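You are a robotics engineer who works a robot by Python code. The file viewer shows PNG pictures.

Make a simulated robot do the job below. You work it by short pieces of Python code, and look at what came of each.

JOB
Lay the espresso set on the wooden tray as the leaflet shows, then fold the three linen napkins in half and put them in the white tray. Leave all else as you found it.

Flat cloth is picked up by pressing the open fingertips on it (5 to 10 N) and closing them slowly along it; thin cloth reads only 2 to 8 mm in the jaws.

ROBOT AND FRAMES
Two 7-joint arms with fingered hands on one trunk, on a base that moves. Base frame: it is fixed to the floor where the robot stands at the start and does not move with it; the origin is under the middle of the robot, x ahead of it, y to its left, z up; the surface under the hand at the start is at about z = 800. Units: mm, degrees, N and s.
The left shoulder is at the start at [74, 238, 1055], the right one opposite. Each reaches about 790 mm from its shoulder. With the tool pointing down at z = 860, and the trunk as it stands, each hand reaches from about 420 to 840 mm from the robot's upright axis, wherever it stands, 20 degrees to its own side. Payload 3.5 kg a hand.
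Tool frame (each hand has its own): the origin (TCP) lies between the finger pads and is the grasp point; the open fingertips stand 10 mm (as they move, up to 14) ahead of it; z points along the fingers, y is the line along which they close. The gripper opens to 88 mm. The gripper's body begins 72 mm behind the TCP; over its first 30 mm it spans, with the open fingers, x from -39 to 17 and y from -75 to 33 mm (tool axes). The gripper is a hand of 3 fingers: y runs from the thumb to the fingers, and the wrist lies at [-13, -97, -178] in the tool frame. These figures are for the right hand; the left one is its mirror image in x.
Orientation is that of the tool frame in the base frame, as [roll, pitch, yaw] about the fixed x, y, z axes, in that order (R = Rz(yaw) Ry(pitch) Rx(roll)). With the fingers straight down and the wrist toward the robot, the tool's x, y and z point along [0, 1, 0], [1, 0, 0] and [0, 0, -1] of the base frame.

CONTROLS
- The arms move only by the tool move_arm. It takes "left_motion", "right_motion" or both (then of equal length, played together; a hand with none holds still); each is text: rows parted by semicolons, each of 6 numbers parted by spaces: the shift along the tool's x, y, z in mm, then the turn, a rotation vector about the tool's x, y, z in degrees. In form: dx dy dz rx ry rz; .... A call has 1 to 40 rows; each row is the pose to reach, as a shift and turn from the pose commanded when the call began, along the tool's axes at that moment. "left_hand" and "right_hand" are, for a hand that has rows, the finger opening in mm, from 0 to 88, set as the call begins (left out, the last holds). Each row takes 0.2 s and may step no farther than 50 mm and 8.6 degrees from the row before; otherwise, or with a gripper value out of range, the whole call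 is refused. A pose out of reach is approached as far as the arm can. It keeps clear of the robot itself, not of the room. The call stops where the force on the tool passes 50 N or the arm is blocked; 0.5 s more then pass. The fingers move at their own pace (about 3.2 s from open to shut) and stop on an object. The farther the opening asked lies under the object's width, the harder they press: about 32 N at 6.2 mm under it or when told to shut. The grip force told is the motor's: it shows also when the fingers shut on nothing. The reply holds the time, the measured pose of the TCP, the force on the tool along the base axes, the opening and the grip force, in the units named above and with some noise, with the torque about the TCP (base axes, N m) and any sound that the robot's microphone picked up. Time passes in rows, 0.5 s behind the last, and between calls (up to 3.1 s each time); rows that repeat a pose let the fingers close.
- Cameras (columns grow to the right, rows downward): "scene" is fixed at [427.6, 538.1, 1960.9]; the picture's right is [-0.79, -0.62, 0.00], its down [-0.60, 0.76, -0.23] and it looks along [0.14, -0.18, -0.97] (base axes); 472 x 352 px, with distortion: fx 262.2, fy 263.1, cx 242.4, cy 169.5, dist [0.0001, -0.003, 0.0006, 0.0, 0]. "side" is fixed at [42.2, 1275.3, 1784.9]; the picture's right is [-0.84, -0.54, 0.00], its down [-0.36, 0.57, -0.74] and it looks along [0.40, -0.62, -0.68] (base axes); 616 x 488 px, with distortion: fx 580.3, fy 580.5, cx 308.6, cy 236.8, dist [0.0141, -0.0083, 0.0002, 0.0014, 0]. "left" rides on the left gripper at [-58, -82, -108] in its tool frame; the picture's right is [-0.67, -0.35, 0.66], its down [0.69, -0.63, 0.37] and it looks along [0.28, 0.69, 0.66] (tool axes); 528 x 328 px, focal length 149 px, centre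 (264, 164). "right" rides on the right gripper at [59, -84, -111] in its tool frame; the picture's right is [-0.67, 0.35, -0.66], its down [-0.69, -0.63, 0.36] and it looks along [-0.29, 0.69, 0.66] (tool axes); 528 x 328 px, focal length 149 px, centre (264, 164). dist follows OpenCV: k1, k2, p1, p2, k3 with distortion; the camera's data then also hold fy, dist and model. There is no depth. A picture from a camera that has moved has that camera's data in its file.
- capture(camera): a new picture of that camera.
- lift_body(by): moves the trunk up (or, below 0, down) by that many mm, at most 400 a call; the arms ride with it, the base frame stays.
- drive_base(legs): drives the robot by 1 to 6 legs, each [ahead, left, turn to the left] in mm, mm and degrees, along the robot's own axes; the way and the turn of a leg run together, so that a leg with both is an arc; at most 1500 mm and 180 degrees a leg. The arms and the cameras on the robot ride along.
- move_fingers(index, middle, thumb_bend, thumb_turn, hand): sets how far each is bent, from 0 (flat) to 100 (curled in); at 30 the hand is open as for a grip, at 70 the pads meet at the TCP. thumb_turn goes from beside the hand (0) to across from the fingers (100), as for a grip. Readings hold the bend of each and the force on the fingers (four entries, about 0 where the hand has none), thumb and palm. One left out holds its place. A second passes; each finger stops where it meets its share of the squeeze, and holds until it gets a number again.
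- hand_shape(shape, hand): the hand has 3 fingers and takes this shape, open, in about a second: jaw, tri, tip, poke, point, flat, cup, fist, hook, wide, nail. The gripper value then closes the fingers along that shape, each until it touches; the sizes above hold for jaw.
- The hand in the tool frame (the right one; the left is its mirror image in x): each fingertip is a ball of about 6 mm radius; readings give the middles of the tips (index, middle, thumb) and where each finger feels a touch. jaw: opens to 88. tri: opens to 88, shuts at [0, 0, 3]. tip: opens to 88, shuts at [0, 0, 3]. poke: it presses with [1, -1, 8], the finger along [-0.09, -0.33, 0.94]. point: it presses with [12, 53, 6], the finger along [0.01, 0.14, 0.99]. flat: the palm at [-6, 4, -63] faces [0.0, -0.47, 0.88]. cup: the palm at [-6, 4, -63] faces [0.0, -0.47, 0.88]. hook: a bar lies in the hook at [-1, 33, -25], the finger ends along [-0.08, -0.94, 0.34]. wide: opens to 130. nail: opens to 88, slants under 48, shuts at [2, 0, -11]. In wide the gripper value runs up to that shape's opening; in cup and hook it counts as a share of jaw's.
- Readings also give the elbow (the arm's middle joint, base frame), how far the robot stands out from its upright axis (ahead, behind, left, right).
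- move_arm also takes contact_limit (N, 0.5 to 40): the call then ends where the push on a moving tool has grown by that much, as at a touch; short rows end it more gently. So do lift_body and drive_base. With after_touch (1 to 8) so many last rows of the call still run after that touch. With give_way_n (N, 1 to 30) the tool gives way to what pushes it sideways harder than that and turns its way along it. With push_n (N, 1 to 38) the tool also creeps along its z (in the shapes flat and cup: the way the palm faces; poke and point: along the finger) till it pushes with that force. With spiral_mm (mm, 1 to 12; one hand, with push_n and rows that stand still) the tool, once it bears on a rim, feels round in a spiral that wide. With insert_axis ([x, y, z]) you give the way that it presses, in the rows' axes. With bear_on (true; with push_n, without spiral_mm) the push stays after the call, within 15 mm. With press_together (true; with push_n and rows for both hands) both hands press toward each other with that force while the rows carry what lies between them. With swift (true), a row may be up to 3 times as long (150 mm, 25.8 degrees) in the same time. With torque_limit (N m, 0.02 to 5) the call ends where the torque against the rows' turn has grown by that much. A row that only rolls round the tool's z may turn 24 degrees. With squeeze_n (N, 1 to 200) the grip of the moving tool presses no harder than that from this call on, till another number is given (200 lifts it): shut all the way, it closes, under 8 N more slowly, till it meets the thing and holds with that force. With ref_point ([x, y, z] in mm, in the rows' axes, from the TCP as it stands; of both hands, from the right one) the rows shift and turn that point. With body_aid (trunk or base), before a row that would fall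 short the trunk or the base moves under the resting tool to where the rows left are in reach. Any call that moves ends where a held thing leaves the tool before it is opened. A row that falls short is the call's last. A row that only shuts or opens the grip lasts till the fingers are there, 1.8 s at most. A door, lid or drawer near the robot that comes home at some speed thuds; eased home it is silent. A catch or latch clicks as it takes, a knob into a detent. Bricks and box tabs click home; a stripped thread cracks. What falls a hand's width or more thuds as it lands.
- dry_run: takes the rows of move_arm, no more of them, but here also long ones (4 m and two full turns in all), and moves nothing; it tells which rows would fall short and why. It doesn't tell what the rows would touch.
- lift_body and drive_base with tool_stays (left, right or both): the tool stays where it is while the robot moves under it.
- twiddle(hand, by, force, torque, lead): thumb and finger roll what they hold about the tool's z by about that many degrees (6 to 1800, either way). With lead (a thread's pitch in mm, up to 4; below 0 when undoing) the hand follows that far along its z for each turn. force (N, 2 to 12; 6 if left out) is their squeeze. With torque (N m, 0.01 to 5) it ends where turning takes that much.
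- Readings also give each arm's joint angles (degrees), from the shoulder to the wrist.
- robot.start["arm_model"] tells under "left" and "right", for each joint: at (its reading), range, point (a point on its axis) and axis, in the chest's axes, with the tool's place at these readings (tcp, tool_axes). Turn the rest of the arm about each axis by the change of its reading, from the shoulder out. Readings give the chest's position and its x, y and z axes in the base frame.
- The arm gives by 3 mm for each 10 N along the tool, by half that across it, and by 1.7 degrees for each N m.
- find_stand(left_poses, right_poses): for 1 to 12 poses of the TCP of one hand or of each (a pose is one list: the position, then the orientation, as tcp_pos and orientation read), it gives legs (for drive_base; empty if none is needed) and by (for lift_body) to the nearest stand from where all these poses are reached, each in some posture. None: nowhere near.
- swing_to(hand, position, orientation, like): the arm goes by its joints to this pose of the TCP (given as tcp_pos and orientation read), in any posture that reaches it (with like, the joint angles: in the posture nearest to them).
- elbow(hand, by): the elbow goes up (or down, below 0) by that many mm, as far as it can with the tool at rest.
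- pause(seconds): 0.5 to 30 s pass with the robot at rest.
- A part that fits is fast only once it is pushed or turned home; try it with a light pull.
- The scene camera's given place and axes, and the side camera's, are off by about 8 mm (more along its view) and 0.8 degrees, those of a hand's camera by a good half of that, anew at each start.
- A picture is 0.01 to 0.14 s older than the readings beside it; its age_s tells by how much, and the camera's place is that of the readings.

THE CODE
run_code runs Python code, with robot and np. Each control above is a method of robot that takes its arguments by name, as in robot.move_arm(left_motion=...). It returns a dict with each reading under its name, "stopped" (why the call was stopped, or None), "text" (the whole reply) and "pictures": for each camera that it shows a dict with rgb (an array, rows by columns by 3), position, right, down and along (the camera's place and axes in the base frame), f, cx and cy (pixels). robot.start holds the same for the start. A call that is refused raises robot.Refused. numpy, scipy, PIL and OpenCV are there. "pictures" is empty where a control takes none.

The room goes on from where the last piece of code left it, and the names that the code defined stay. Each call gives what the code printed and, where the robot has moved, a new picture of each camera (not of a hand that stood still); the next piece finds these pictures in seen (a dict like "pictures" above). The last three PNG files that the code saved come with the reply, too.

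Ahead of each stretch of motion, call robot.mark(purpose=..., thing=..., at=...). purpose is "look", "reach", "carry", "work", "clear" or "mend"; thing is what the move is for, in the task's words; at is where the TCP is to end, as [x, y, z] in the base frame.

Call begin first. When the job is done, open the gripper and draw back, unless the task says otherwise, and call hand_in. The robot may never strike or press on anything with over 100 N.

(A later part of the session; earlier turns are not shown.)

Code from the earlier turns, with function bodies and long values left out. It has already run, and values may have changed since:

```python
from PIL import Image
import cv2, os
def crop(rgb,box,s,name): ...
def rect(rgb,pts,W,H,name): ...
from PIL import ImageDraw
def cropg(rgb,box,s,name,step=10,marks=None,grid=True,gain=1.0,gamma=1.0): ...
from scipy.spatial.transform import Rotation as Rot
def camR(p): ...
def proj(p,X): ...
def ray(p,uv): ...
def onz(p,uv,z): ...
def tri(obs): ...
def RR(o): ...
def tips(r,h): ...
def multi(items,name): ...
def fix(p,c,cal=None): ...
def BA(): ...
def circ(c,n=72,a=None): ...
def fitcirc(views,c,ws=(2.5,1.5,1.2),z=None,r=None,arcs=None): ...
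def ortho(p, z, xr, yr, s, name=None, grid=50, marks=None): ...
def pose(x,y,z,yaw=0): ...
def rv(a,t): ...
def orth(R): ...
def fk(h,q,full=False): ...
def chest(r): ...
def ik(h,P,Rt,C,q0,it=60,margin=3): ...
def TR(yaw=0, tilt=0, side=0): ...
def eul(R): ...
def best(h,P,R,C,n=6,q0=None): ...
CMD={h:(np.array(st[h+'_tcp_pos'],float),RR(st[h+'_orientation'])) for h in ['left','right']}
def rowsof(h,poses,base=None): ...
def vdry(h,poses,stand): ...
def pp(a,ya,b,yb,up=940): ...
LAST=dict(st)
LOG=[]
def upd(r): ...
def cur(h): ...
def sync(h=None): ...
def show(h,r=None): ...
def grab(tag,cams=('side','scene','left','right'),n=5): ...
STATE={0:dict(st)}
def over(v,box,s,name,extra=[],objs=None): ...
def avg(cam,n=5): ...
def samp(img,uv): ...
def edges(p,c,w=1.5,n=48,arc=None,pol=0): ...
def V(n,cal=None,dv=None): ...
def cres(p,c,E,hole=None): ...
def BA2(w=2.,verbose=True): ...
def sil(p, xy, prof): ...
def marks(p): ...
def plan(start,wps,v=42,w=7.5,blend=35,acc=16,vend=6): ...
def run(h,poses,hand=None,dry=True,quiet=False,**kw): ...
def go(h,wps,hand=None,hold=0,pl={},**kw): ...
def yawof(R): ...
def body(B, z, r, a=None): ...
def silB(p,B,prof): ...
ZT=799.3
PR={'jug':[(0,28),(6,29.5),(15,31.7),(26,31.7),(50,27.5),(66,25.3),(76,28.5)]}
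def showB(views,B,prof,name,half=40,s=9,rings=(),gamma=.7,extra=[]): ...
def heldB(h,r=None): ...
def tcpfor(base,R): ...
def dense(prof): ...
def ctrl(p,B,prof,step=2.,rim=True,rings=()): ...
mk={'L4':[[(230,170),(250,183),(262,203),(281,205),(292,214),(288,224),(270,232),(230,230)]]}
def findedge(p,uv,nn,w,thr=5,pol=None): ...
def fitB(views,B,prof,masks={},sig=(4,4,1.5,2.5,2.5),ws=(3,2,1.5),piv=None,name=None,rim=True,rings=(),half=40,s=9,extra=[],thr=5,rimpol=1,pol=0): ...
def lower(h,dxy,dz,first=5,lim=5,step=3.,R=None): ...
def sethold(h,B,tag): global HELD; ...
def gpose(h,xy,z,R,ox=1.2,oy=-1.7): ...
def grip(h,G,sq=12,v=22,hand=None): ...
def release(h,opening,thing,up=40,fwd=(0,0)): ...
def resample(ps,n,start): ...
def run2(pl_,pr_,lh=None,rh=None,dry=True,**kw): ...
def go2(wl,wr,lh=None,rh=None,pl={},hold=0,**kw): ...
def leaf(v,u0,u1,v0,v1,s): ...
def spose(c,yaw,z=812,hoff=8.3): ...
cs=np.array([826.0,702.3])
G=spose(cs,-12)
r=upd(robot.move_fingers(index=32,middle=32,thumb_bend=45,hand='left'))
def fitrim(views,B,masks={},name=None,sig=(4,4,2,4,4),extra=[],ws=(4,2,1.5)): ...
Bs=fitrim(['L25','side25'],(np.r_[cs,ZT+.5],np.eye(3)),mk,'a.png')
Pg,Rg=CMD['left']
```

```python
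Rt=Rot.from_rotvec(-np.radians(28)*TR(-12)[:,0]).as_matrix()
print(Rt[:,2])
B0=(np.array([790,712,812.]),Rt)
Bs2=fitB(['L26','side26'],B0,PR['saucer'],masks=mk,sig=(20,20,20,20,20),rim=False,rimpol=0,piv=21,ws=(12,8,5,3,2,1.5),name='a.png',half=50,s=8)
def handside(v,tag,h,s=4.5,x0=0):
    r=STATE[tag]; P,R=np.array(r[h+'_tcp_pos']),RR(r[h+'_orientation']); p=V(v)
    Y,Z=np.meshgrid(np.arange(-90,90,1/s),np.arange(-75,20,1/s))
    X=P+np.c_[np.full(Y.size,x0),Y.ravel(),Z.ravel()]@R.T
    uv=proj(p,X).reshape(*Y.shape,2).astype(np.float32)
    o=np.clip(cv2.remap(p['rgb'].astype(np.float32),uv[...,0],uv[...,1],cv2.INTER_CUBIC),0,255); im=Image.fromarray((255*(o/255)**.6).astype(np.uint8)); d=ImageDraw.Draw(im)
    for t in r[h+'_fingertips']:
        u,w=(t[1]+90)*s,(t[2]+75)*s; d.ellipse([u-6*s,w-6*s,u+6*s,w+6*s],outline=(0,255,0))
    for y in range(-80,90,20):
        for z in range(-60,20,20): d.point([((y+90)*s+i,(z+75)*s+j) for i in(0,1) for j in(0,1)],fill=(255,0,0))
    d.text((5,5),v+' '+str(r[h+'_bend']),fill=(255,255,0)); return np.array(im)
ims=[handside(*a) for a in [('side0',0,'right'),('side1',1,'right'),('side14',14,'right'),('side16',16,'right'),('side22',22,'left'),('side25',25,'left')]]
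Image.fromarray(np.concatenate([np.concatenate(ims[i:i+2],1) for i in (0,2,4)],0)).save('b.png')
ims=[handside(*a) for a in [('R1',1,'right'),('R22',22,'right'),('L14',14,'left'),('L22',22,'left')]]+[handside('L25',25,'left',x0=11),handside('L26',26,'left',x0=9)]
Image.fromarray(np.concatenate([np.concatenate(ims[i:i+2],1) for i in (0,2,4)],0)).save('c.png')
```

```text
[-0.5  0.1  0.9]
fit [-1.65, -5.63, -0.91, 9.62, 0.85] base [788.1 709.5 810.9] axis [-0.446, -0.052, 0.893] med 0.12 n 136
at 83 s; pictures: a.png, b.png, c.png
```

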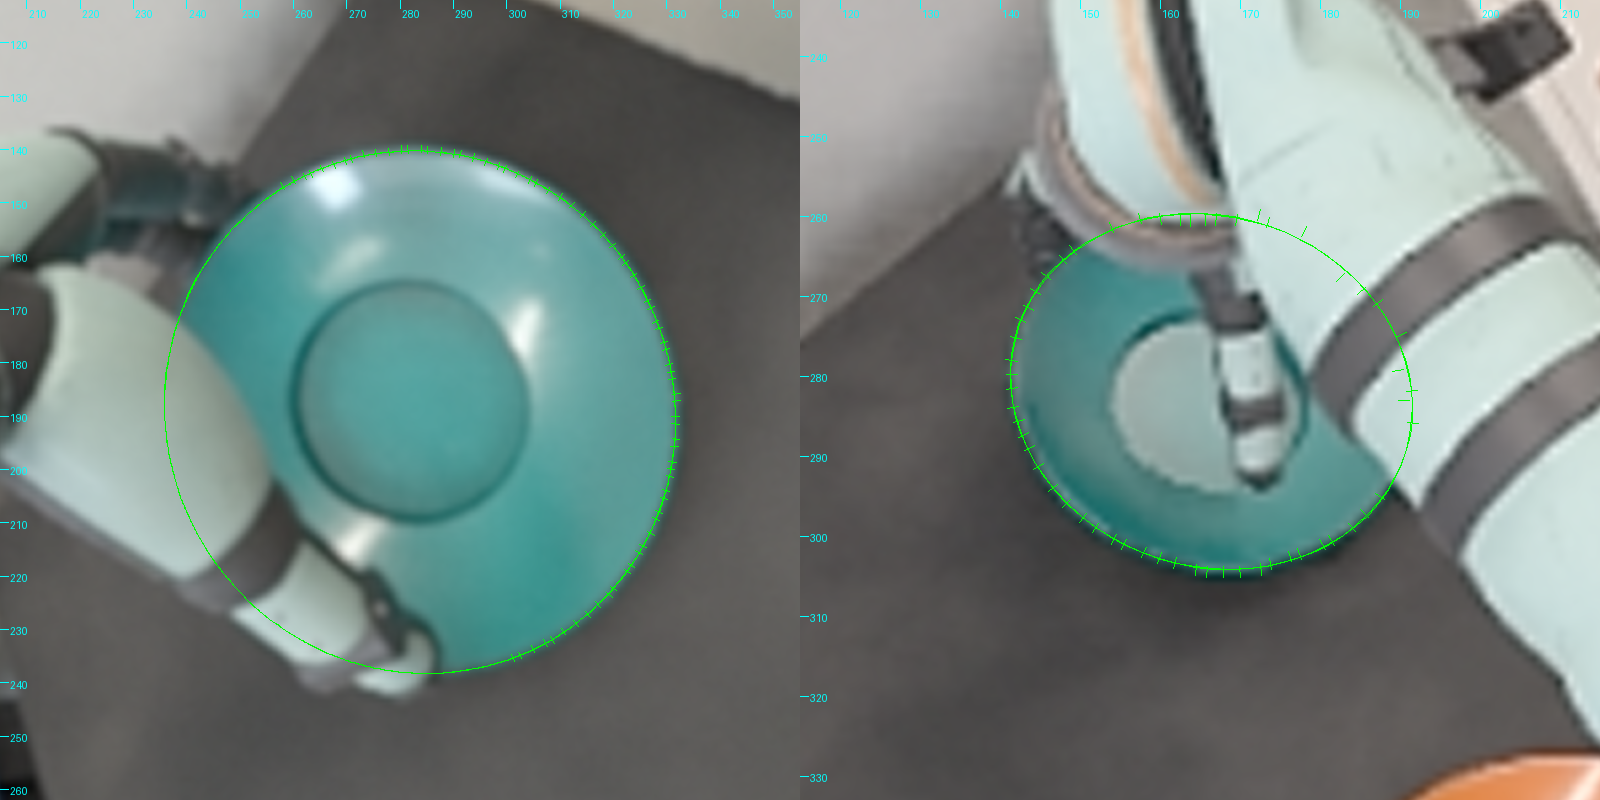

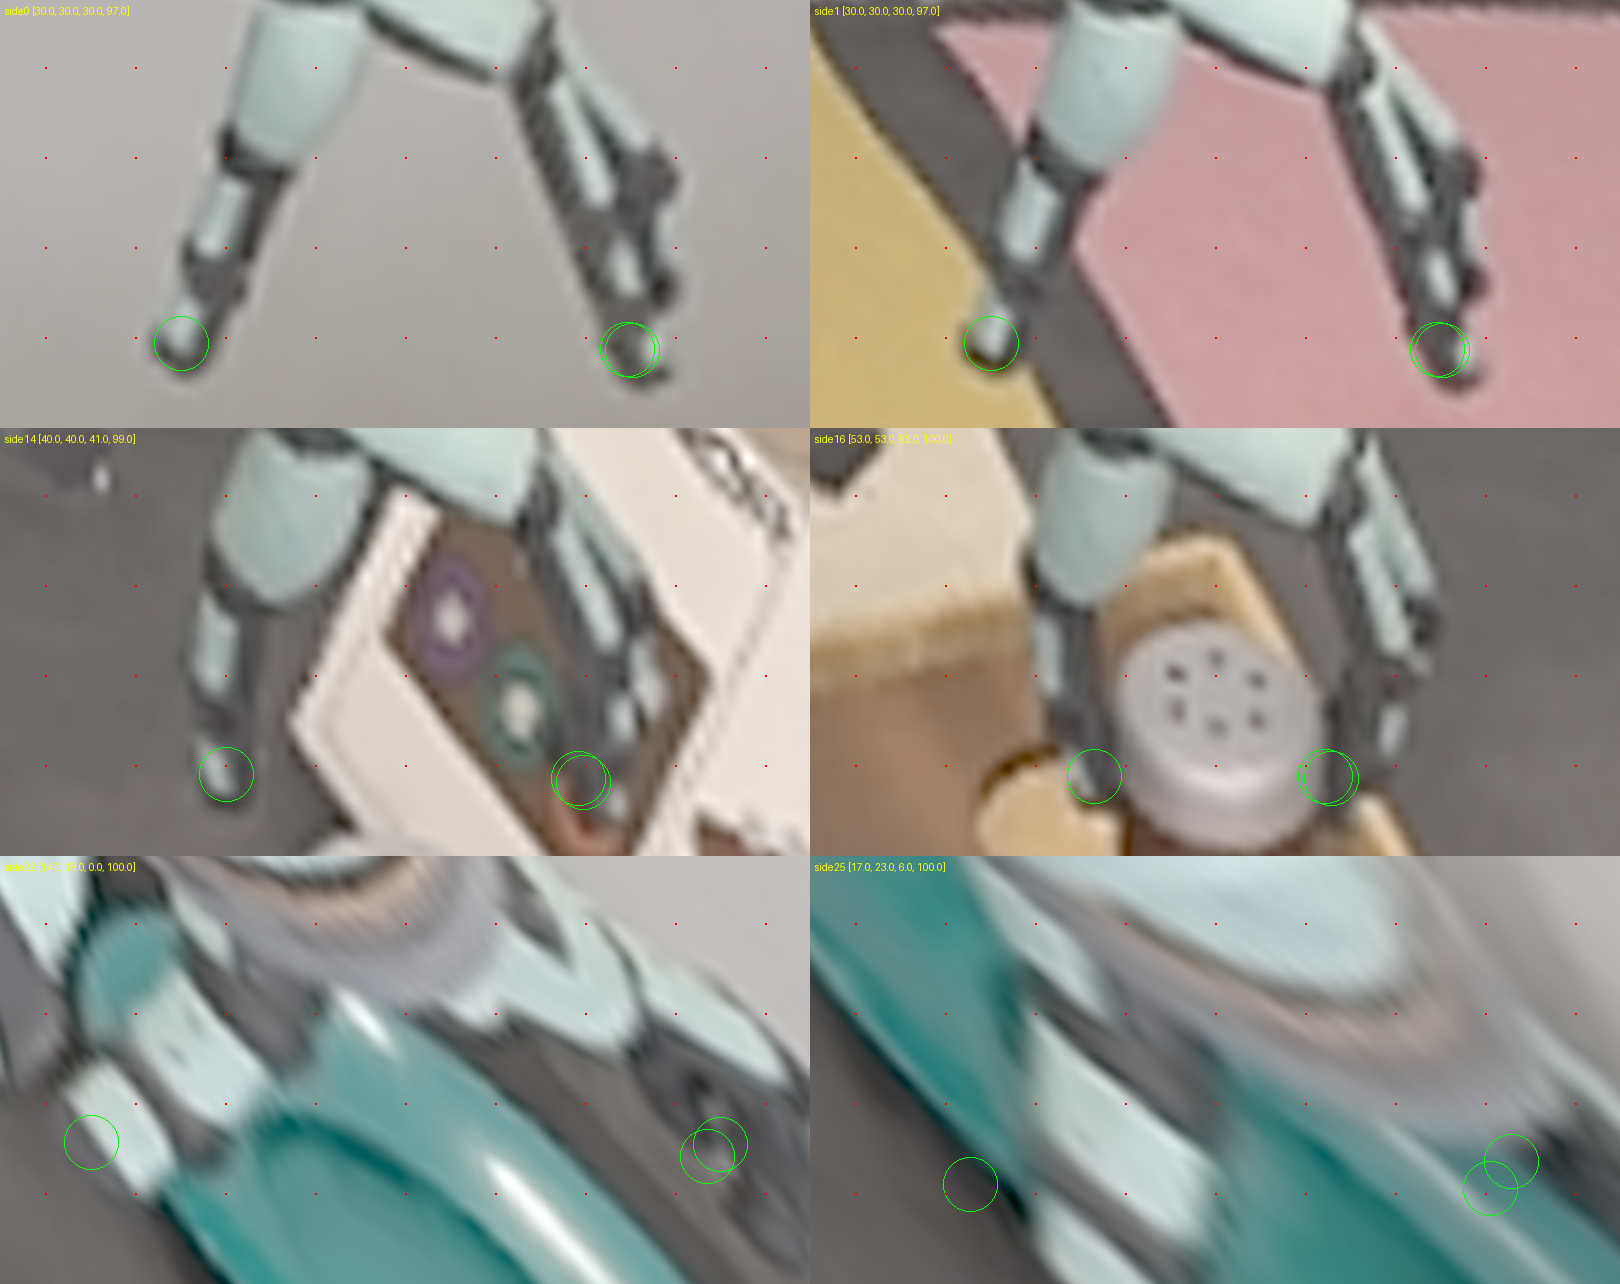

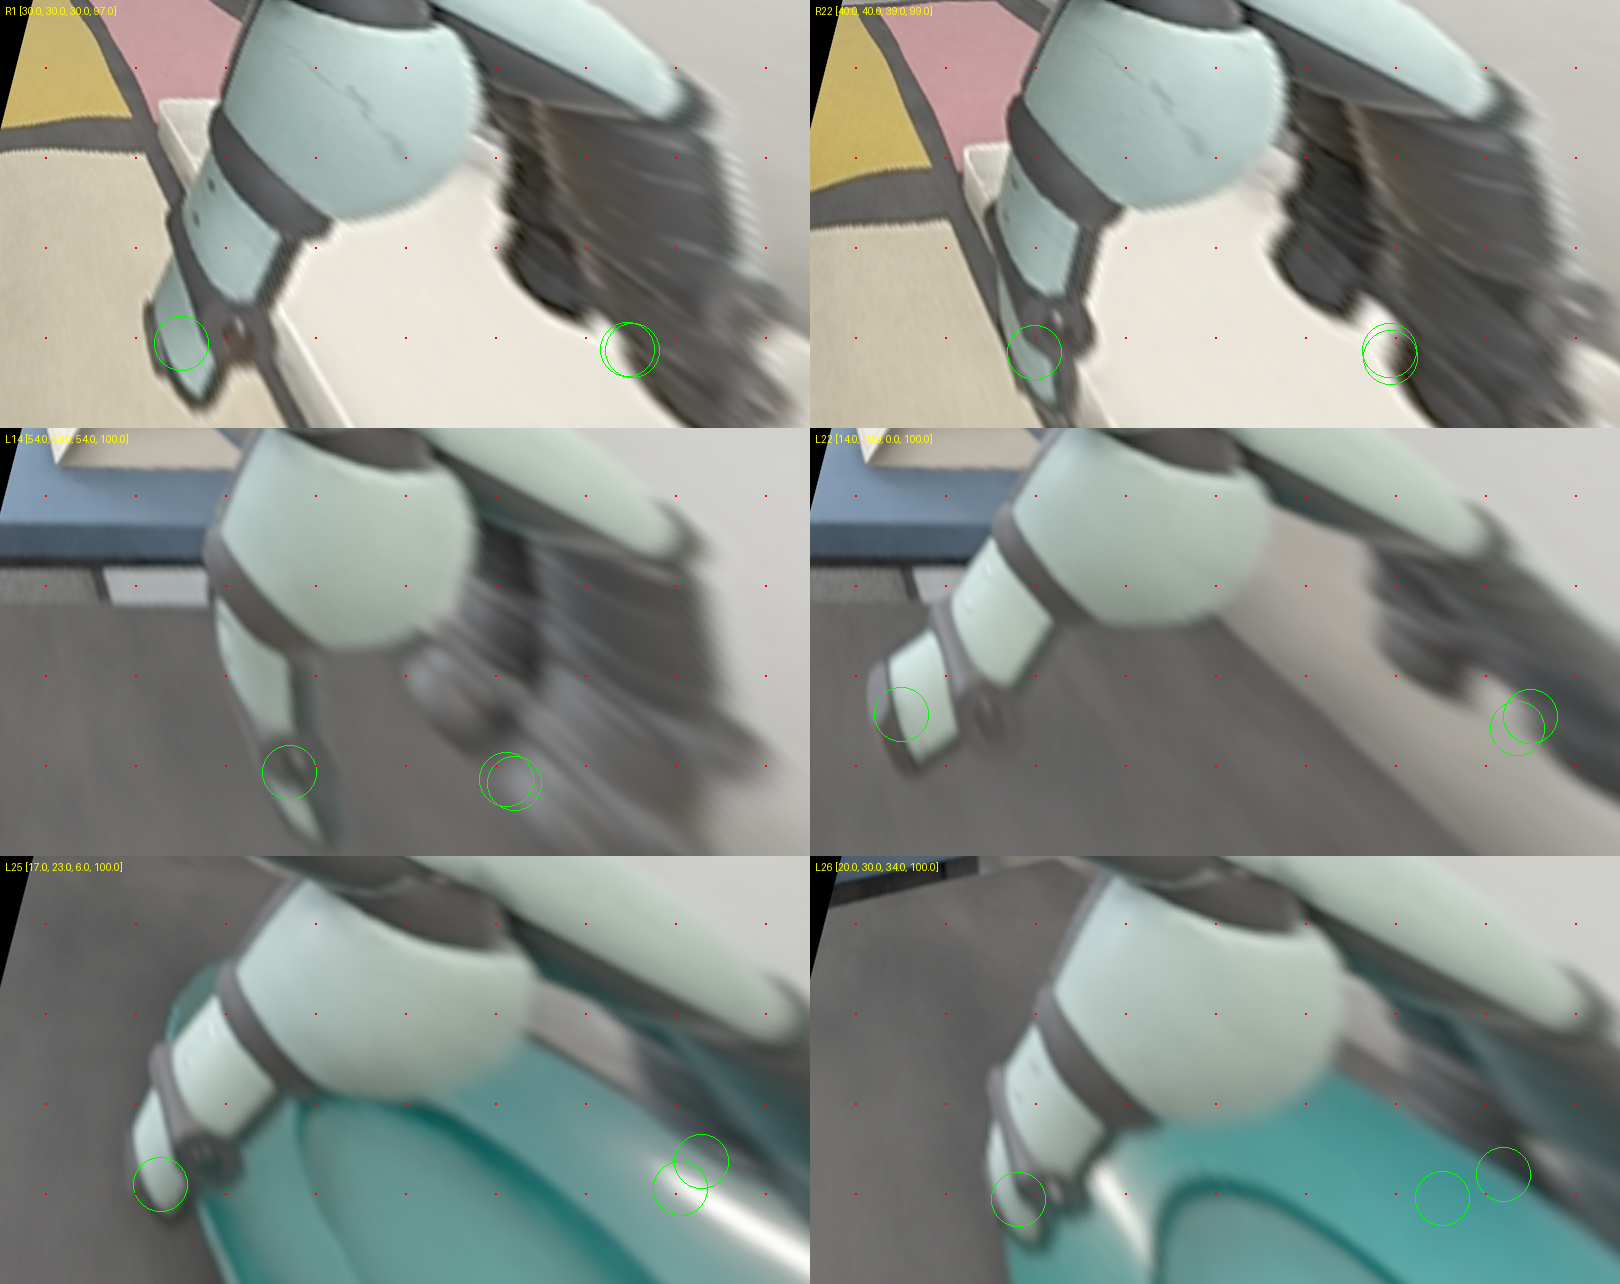

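```python
robot.mark(purpose='mend',thing='teal saucer',at=[797,717,813])
r=upd(robot.move_fingers(thumb_bend=0,hand='left')); print(LAST['left_fingertips'],LAST['left_bend'],LAST['left_finger forces'],r.get('left_touch'))
sync('left'); P,R=CMD['left']
d=np.array([.993,.116,0]); ps=[]
for a in np.radians(np.linspace(41.7,15.6,9)[1:]):
    ps.append((P+d*(85.6*np.cos(a)-63.9)+[0,0,85.6*np.sin(a)-56.9],R))
ps.append((ps[-1][0]+d*3,R))
run('left',ps,contact_limit=7)
print(LAST['left_fingertips'],LAST['left_finger forces'],LAST.get('left_touch'))
grab(27,('left','side')); mk['L27']=mk['L25']
Bs=fitrim(['L27','side27'],(np.array([791,710,800.3]),np.eye(3)),mk,'a.png',sig=(8,8,2,4,4),ws=(6,4,2,1.5))
```

```text
[[-5.9, 64.0, -4.3], [7.4, 44.9, 2.9], [14.9, -62.4, -8.1]] [20.0, 35.0, 3.0, 100.0] [0.0, 0.5, 0.1, 0.0, 0.0, 0.0] [None, [5.8, 47.1, -15.7], None]
left t 86.8 pos [797.5, 716.9, 812.7] ori [-175.7, -0.2, 78.0] F [-1.1, 0.2, -0.8] gap 113.2 gF 0.2 elbow [434.0, 756.0, 939.0] stop None
   ['left_touch: [-, [10.3, 45.2, 8.9], -]', "left joints allow a turn about the tool's z of: [10.0, -60.0]"]
[[-5.9, 64.0, -4.3], [7.8, 43.6, 2.6], [15.0, -64.2, -7.9]] [0.1, 0.2, 0.0, 0.0, 0.0, 0.1] [None, [10.3, 45.2, 8.9], None]
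fit [-1.5, -1.1, -0.61, 0.39, -0.2] base [789.6 709.  799.7] axis [-0.003, -0.007, 1.0] med 0.15 n 133
at 87 s; pictures: scene, left, side, a.png
```

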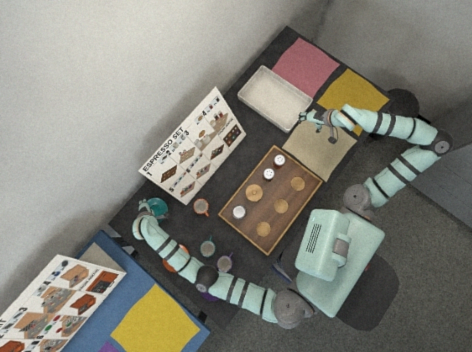

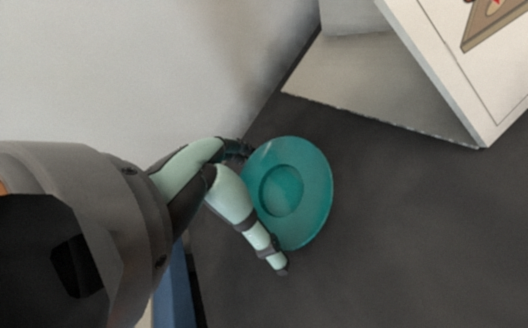

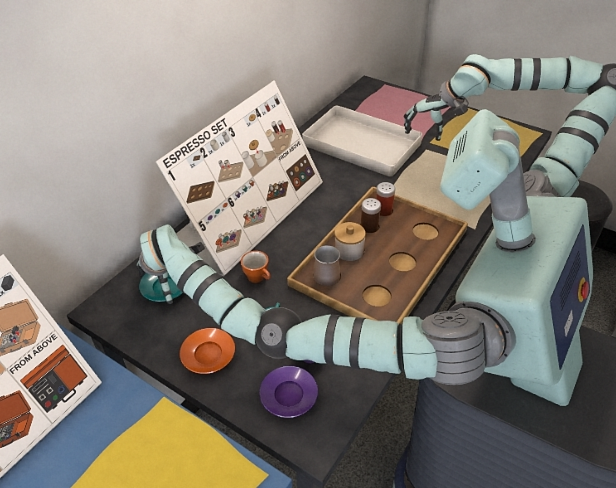

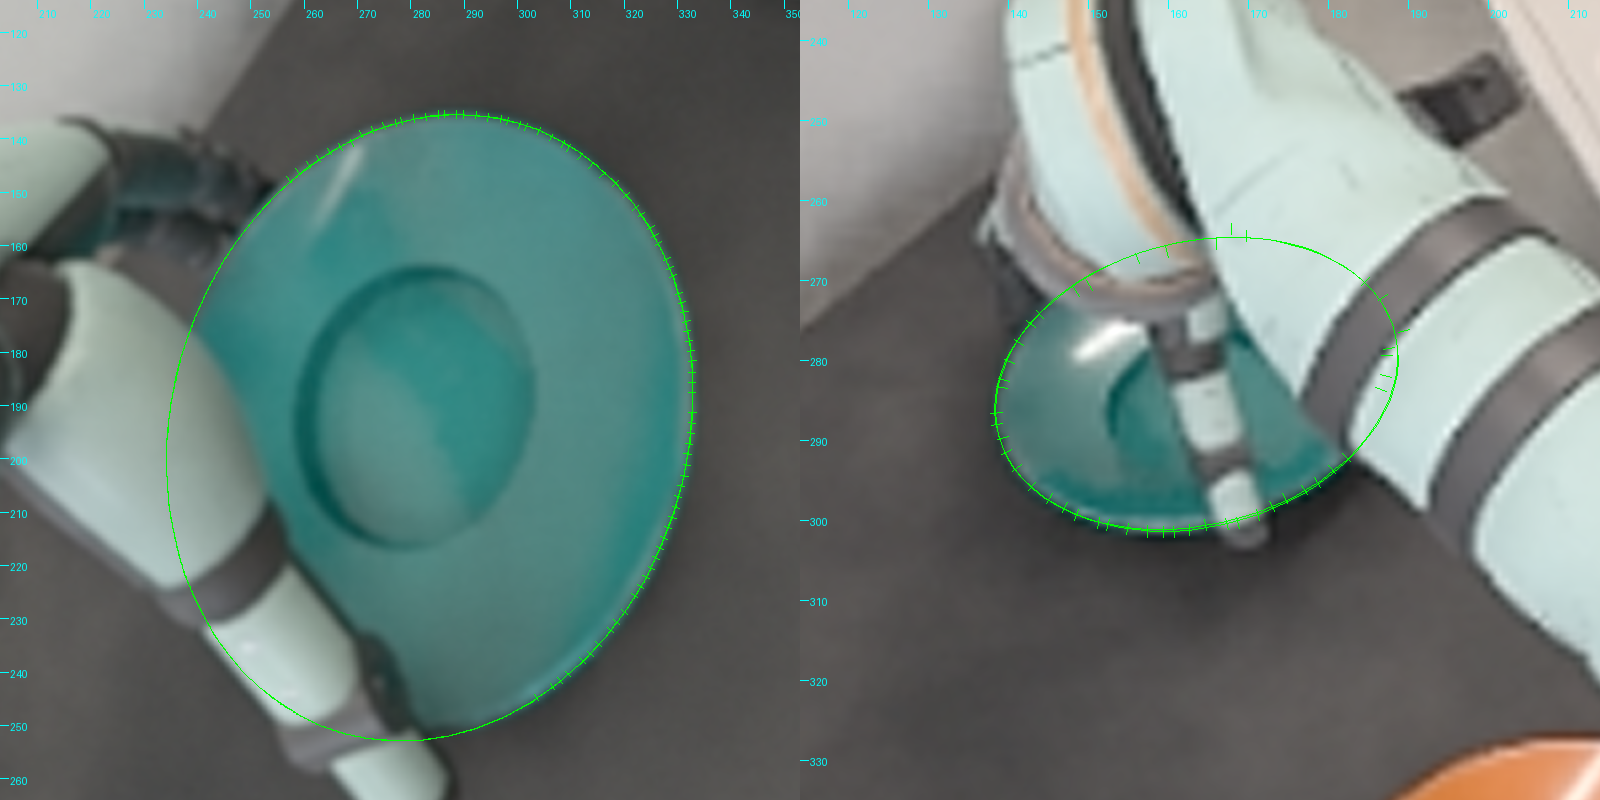

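```python
r=upd(robot.hand_shape(shape='wide',hand='left')); print(LAST['left_fingertips'],LAST['left_bend'])
r=upd(robot.move_fingers(index=6,hand='left')); print(LAST['left_fingertips'],LAST['left_bend'])
def spose(c,yaw,z=812.3,tilt=-5.5,gap=1.0,ox=10.3):
    d=TR(yaw); R=TR(yaw,tilt); m=R@np.array(LAST['left_fingertips'][1]); hoff=m@d[:,1]-6-55.3-gap
    print('hoff',round(hoff,1),'middle tip z',round(z+m[2],1))
    return np.r_[c[:2],z]-d[:,1]*hoff-d[:,0]*ox,R
cs=Bs[0][:2]; sync('left')
G=spose(cs,-12)
go('left',[G],pl=dict(v=14,w=3))
print(tips(LAST,'left')-np.r_[cs,0],LAST.get('left_touch'))
P,R=cur('left'); print('centre in tool',R.T@(np.r_[cs,821.5]-P))
```

```text
[[-5.4, 70.8, -12.1], [9.0, 70.6, -10.6], [-0.2, -70.6, -12.9]] [13.0, 16.0, 0.0, 100.0]
[[-9.7, 74.9, -14.0], [8.6, 70.5, -11.2], [-0.3, -71.4, -13.9]] [7.0, 15.0, 0.0, 100.0]
hoff 8.9 middle tip z 816.7
left t 89.8 pos [778.3, 700.8, 812.5] ori [-174.6, -0.1, 78.0] F [0.0, -1.0, -0.3] gap 131.9 gF 0.0 elbow [425.0, 769.0, 923.0] stop None
   ["left joints allow a turn about the tool's z of: [30.0, -70.0]"]
[[ 62.3 -33.8 820.2]
 [ 60.2 -14.6 817. ]
 [-79.6   5.9 833.1]] [None, [10.3, 45.2, 8.9], None]
centre in tool [10.4  8.4 -9.8]
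at 90 s; pictures: scene, left, side
```

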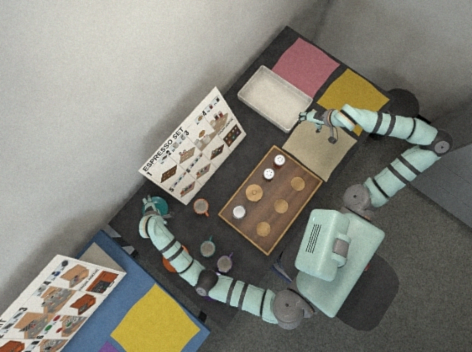

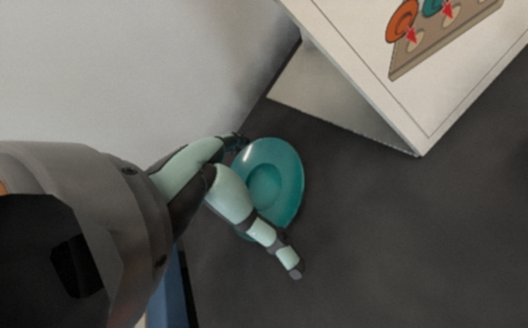

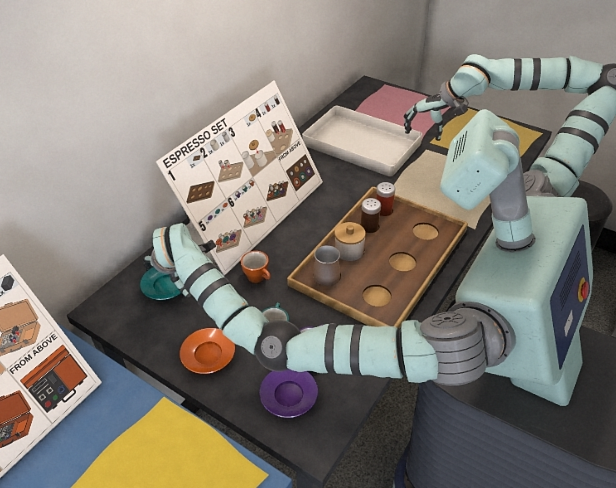

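```python
def upd(r):
    for h in ('left','right'):
        if 'clock' in r: LAST.pop(h+'_touch',None)
    for k,v in r.items():
        if k not in('pictures','text'): LAST[k]=v
    LAST['stopped']=r.get('stopped'); LOG.append({k:v for k,v in r.items() if k!='pictures'}); return r
def fing(h): print(' tips',LAST[h+'_fingertips'],'bend',LAST[h+'_bend'],'f',LAST[h+'_finger forces'],'touch',LAST.get(h+'_touch'))
r=upd(robot.move_fingers(thumb_bend=60,hand='left')); show('left'); fing('left')
print(tips(LAST,'left')-np.r_[cs,0])
grab(28,('left','side')); mk['L28']=mk['L25']
Bs=fitrim(['L28','side28'],(np.r_[cs,799.8],np.eye(3)),mk,'a.png')
Image.fromarray(np.concatenate([handside('L25',25,'left',x0=12),handside('L28',28,'left',x0=LAST['left_fingertips'][2][0])],1)).save('b.png')
```

```text
left t 91.0 pos [777.7, 700.6, 813.3] ori [-174.5, 0.0, 78.0] F [-2.6, -1.0, 2.0] gap 106.3 gF 5.5 elbow [425.0, 769.0, 923.0] stop None
 tips [[-9.7, 76.2, -15.0], [9.0, 74.1, -13.1], [6.3, -42.8, 1.8]] bend [6.0, 13.0, 18.0, 100.0] f [0.8, 3.6, 0.0, 0.0, 6.9, 0.0] touch [[-7.1, 67.8, -19.1], [9.7, 69.9, -17.0], [5.5, -36.7, -5.7]]
[[ 61.7 -34.  820.9]
 [ 63.4 -15.2 819.2]
 [-52.4   6.6 815.6]]
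fit [2.48, -2.78, -0.75, 4.5, 8.0] base [789.1 707.9 799.3] axis [0.139, -0.078, 0.987] med 0.29 n 74
at 91 s; pictures: scene, left, side, a.png, b.png
```

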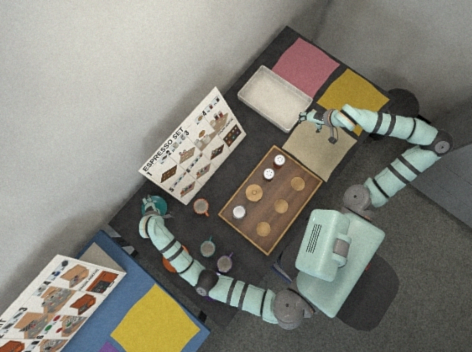

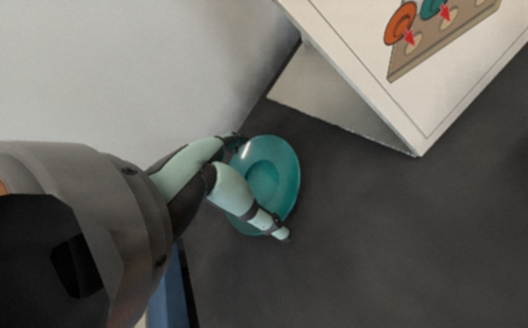

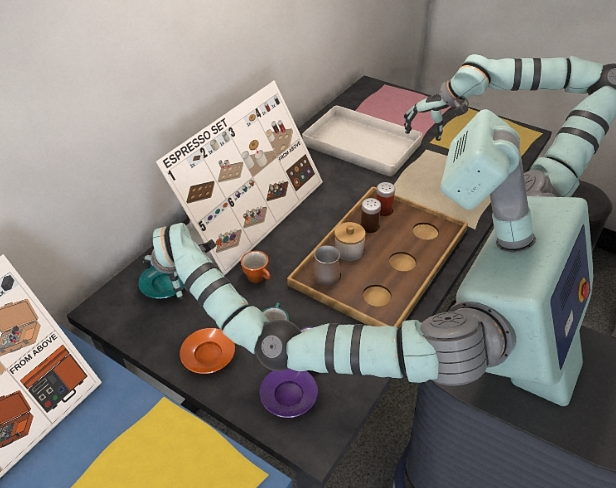

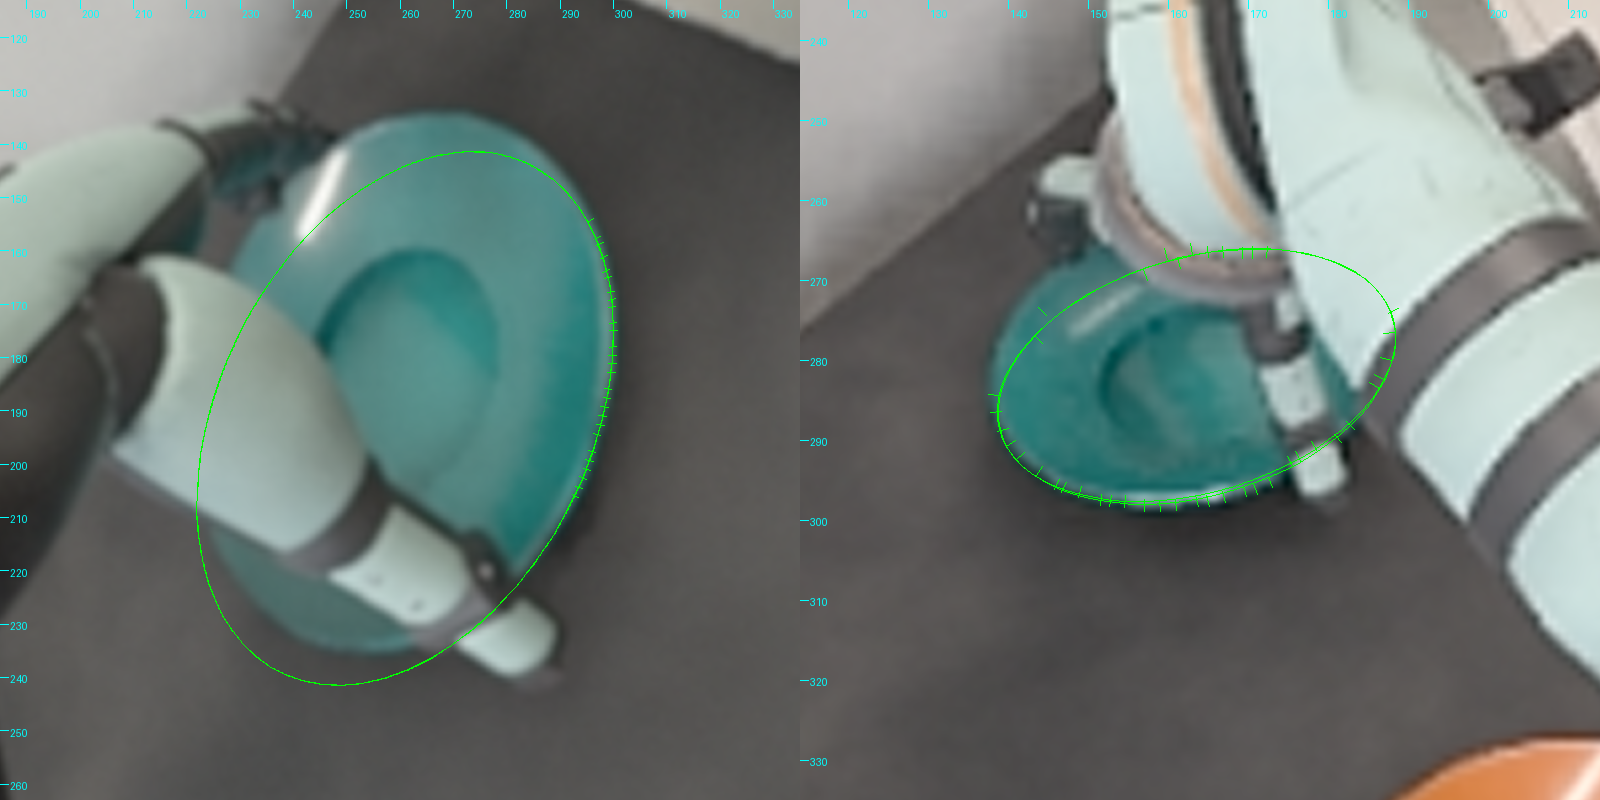

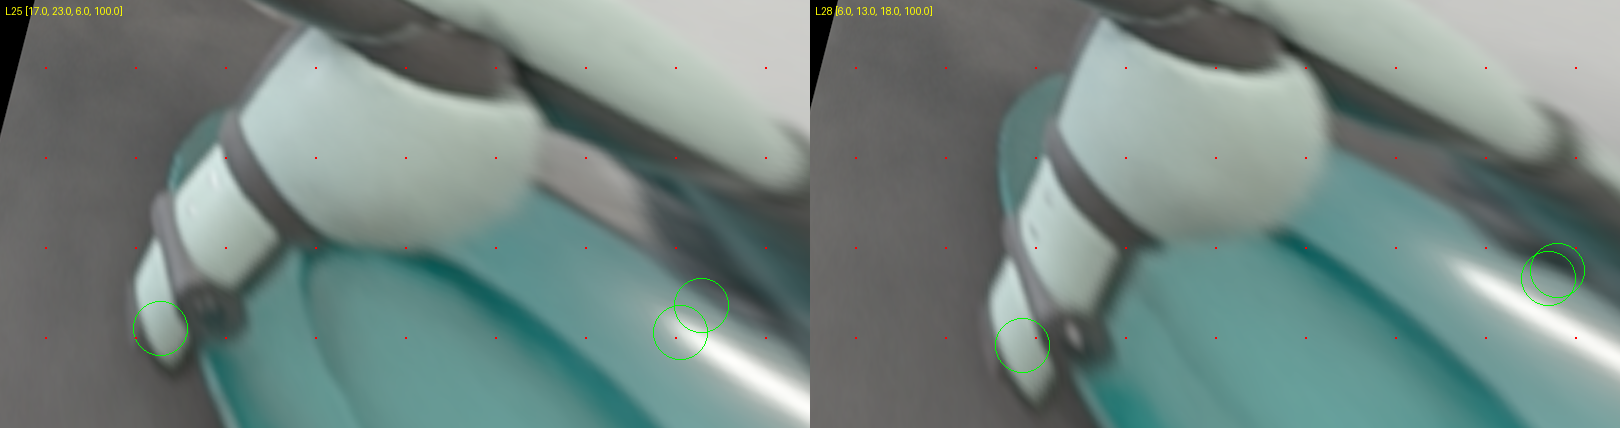

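```python
Bs=fitrim(['L28','side28'],(np.array([796,707.5,799.8]),np.eye(3)),mk,ws=(5,3,2,1.5))
sethold('left',Bs,28); sync('left'); P,R=CMD['left']
run('left',[(P+[0,0,z],R) for z in (1,2.5,4.5,6.5,7.5)]); fing('left')
grab(29,('left','side')); mk['L29']=mk['L25']
Bs2=fitrim(['L29','side29'],heldB('left'),mk,'a.png',ws=(5,3,2,1.5))
```

```text
fit [0.1, -4.23, 1.09, 0.39, -1.06] base [796.5 703.4 800.9] axis [-0.019, -0.007, 1.0] med 0.14 n 108
left t 92.5 pos [778.9, 700.5, 819.3] ori [-174.5, 0.0, 77.9] F [-0.2, 0.5, -1.1] gap 103.2 gF 5.1 elbow [427.0, 768.0, 927.0] stop None
   ['left_touch: [[-7.1, 68.0, -17.8], [8.2, 70.4, -16.3], [8.8, -34.2, 1.1]]', "left joints allow a turn about the tool's z of: [30.0, -70.0]"]
 tips [[-9.7, 76.2, -15.0], [9.0, 74.1, -13.1], [8.8, -38.9, 3.1]] bend [6.0, 13.0, 33.0, 100.0] f [0.7, 4.5, 0.0, 0.0, 4.7, 0.0] touch [[-7.1, 68.0, -17.8], [8.2, 70.4, -16.3], [8.8, -34.2, 1.1]]
fit [1.68, 1.16, -4.13, 2.39, -5.14] base [801.2 705.3 802.9] axis [-0.108, -0.048, 0.993] med 0.12 n 108
at 92 s; pictures: scene, left, side, a.png
```

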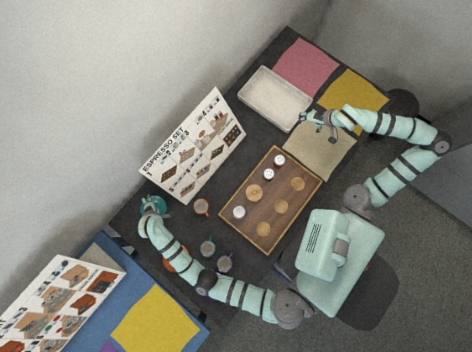

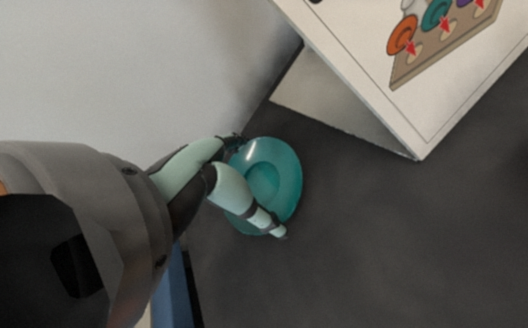

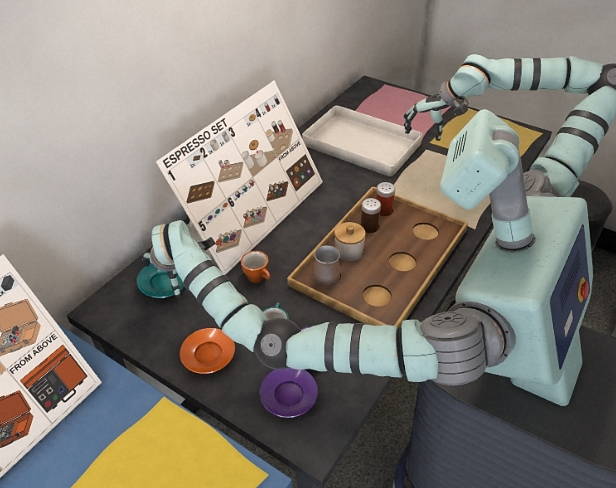

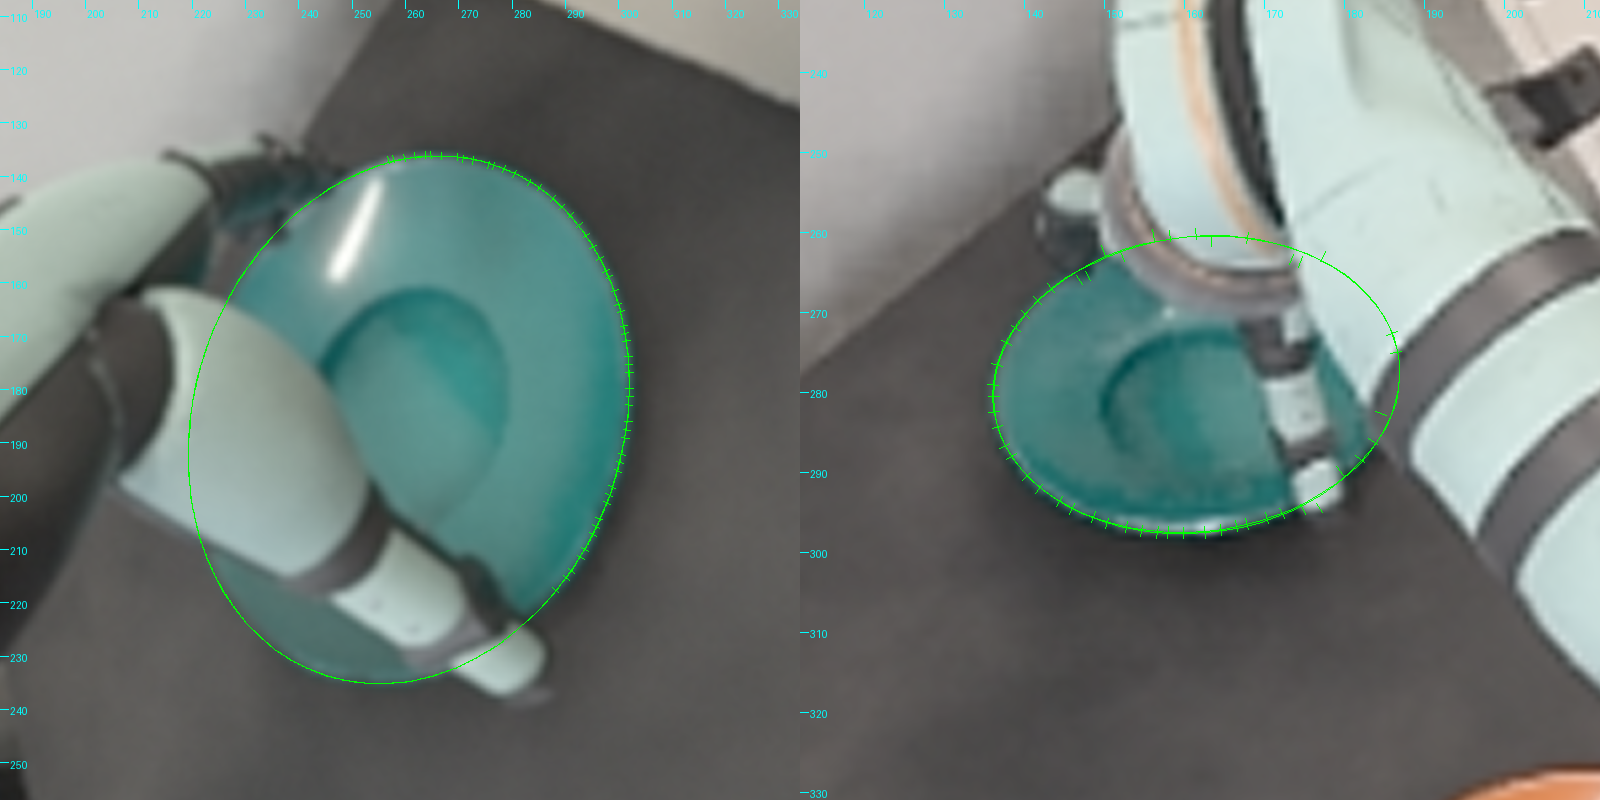

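```python
P,R=CMD['left']
robot.mark(purpose='mend',thing='teal saucer',at=[636,685,813])
go('left',[(P+[-3,0,-7],R),(P+[-143,-16,-7],R)],pl=dict(v=18,acc=5,blend=5,vend=4)); fing('left')
grab(30,('left','side')); mk['L30']=mk['L25']
B=heldB('left'); Bs=fitrim(['L30','side30'],(np.r_[B[0][:2],800],np.eye(3)),mk,'a.png',ws=(5,3,2,1.5))
```

```text
left t 95.3 pos [636.1, 684.4, 814.8] ori [-174.9, -0.1, 78.0] F [4.7, 2.9, 5.8] gap 107.3 gF 7.3 elbow [343.0, 868.0, 887.0] stop None
   ['left_touch: [[-9.3, 68.6, -26.1], [10.0, 74.7, -24.2], [11.2, -30.6, -2.1]]', "left joints allow a turn about the tool's z of: [100.0, -80.0]"]
 tips [[-11.0, 82.2, -21.8], [10.4, 78.0, -16.5], [12.8, -36.3, 4.0]] bend [0.0, 9.0, 22.0, 100.0] f [1.1, 8.5, 0.0, 0.0, 5.2, 0.1] touch [[-9.3, 68.6, -26.1], [10.0, 74.7, -24.2], [11.2, -30.6, -2.1]]
fit [6.26, 3.08, 3.49, 0.13, -7.11] base [663.8 690.3 803.7] axis [-0.124, -0.002, 0.992] med 0.18 n 106
at 95 s; pictures: scene, left, side, a.png
```

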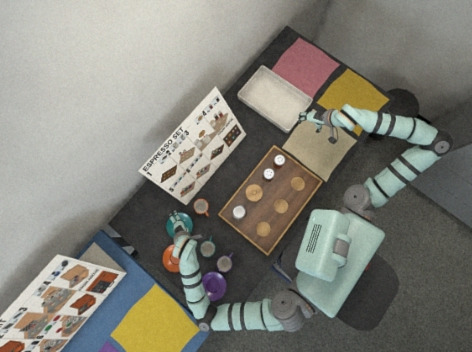

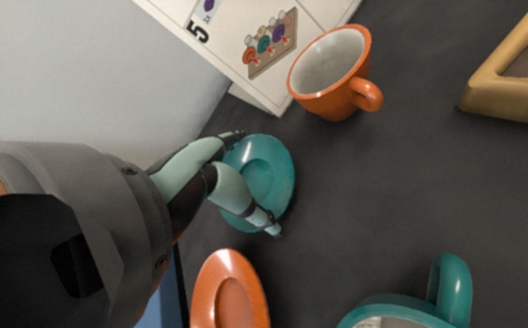

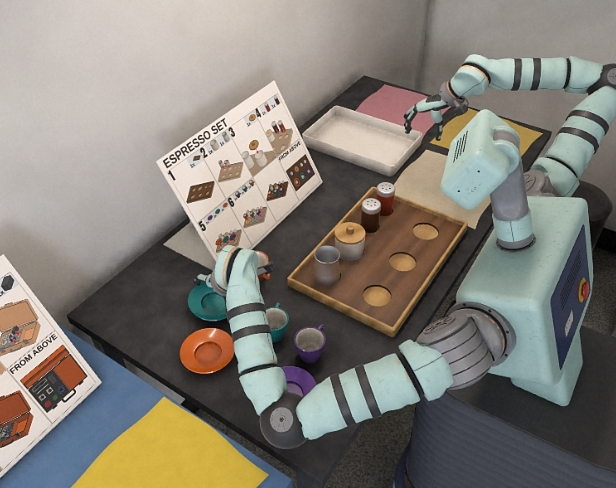

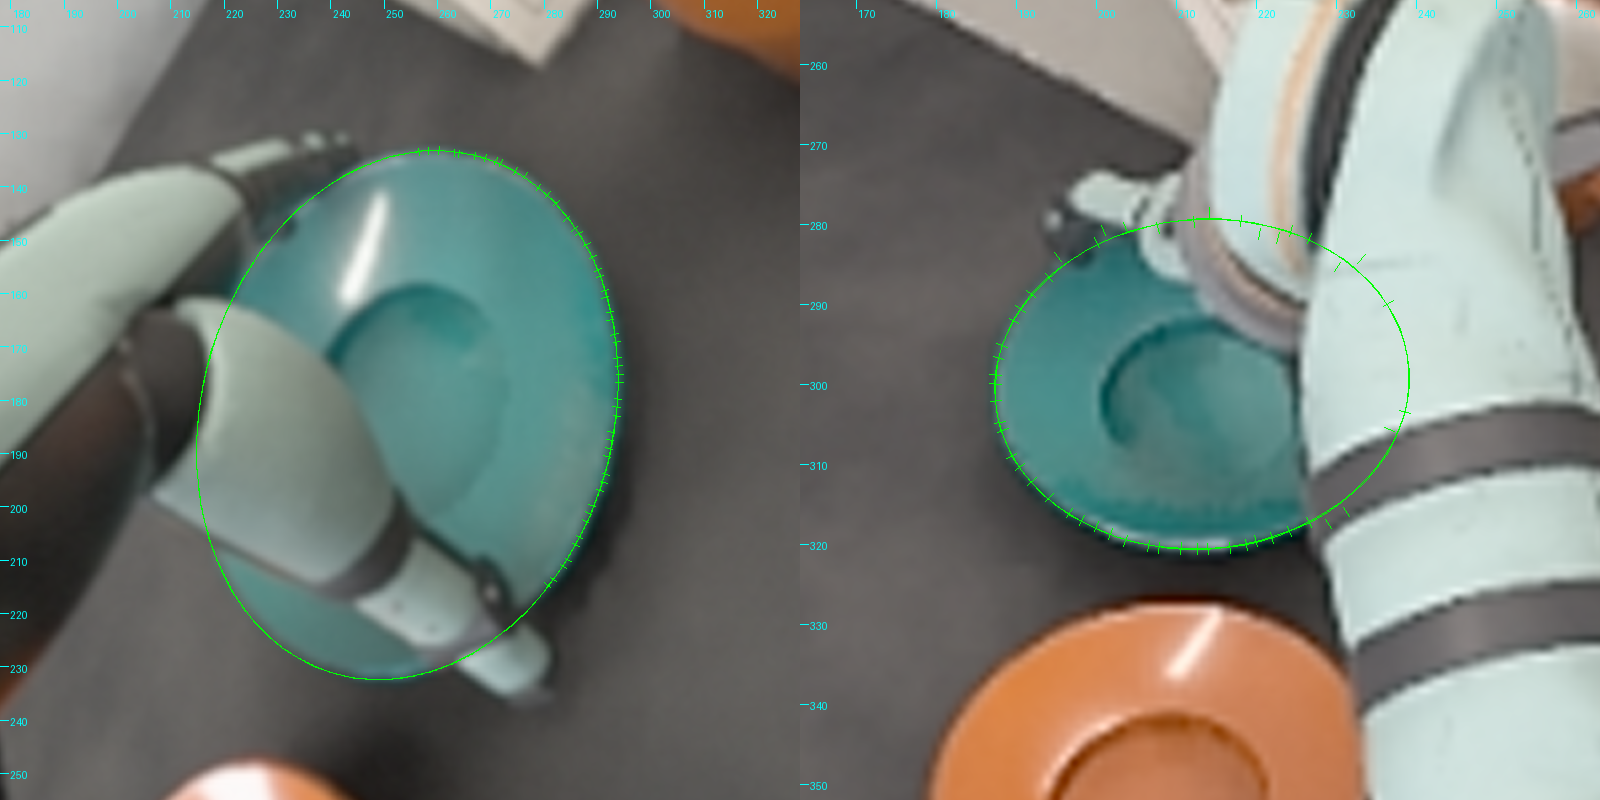

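```python
P,R=CMD['left']; d=TR(-12)
piv=P+R@np.array([11,-31,-2]); R2=TR(-12,-11); P2=piv-R2@np.array([11,-31,-2])+d[:,1]*4+[0,0,1.5]
go('left',[(P2,R2)],pl=dict(v=8,w=3)); fing('left')
robot.mark(purpose='clear',thing='teal saucer',at=[650,683,930])
r=upd(robot.move_fingers(thumb_bend=0,hand='left')); fing('left')
go('left',[(P2+d[:,1]*6+[0,0,1],R2),(P2+d[:,1]*6+[0,0,35],R2)],pl=dict(v=18,acc=6,blend=4))
r=upd(robot.lift_body(by=80)); sync(); show('left'); show('right'); print(LAST['chest position'],LAST['chest axes'],LAST['left_joint angles'])
grab(31,('left','side','scene'))
c,q=fitcirc([V('L31'),V('scene31'),V('side31')],[660,690,821.7,55.2],ws=(5,3,1.5)); print(c,q)
over('L31',(200,100,400,328),4,'a.png',extra=[circ(c)],objs=['s_or'])
```

```text
left t 96.1 pos [638.2, 684.0, 814.1] ori [-169.4, -0.1, 77.9] F [0.4, 1.1, 5.0] gap 108.1 gF 7.0 elbow [357.0, 859.0, 898.0] stop None
   ['left_touch: [[-8.6, 68.6, -25.4], [9.6, 74.2, -23.3], [11.2, -30.0, -2.4]]', "left joints allow a turn about the tool's z of: [90.0, -120.0]"]
 tips [[-11.1, 82.3, -20.6], [10.2, 77.7, -15.0], [12.3, -36.6, 3.7]] bend [0.0, 10.0, 21.0, 100.0] f [0.5, 6.4, 0.0, 0.0, 6.8, 0.0] touch [[-8.6, 68.6, -25.4], [9.6, 74.2, -23.3], [11.2, -30.0, -2.4]]
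 tips [[-11.1, 82.3, -20.6], [10.2, 77.7, -15.0], [13.8, -44.4, 1.2]] bend [0.0, 10.0, 32.0, 100.0] f [0.4, 0.1, 0.1, 0.0, 0.0, 0.0] touch [[-7.8, 65.6, -27.5], None, None]
left t 99.5 pos [644.7, 683.4, 845.6] ori [-169.3, 0.0, 77.9] F [-0.2, 0.1, -0.6] gap 128.7 gF 0.1 elbow [368.0, 856.0, 919.0] stop None
   ["left joints allow a turn about the tool's z of: [90.0, -110.0]"]
left t 101.0 pos [645.2, 683.1, 923.3] ori [-168.6, 0.0, 77.9] F [0.2, -0.8, -0.1] gap 131.9 gF 0.1 elbow [342.0, 846.0, 1052.0] stop None
right t 101.0 pos [481.3, 50.1, 1037.4] ori [-180.0, -0.1, 95.0] F [-1.1, -0.7, 0.4] gap 67.7 gF 0.0 elbow [116.0, -80.0, 1229.0] stop None
[55.9, 416.2, 1077.4] [[0.9728, 0.0067, -0.2316], [-0.0067, 1.0, 0.0006], [0.2316, 0.001, 0.9728]] [77.0, 60.2, -43.6, 82.8, 100.4, -97.0, 52.3]
[664.  690.  821.   55.1] 0.2
at 101 s; pictures: scene, right, left, side, a.png
```

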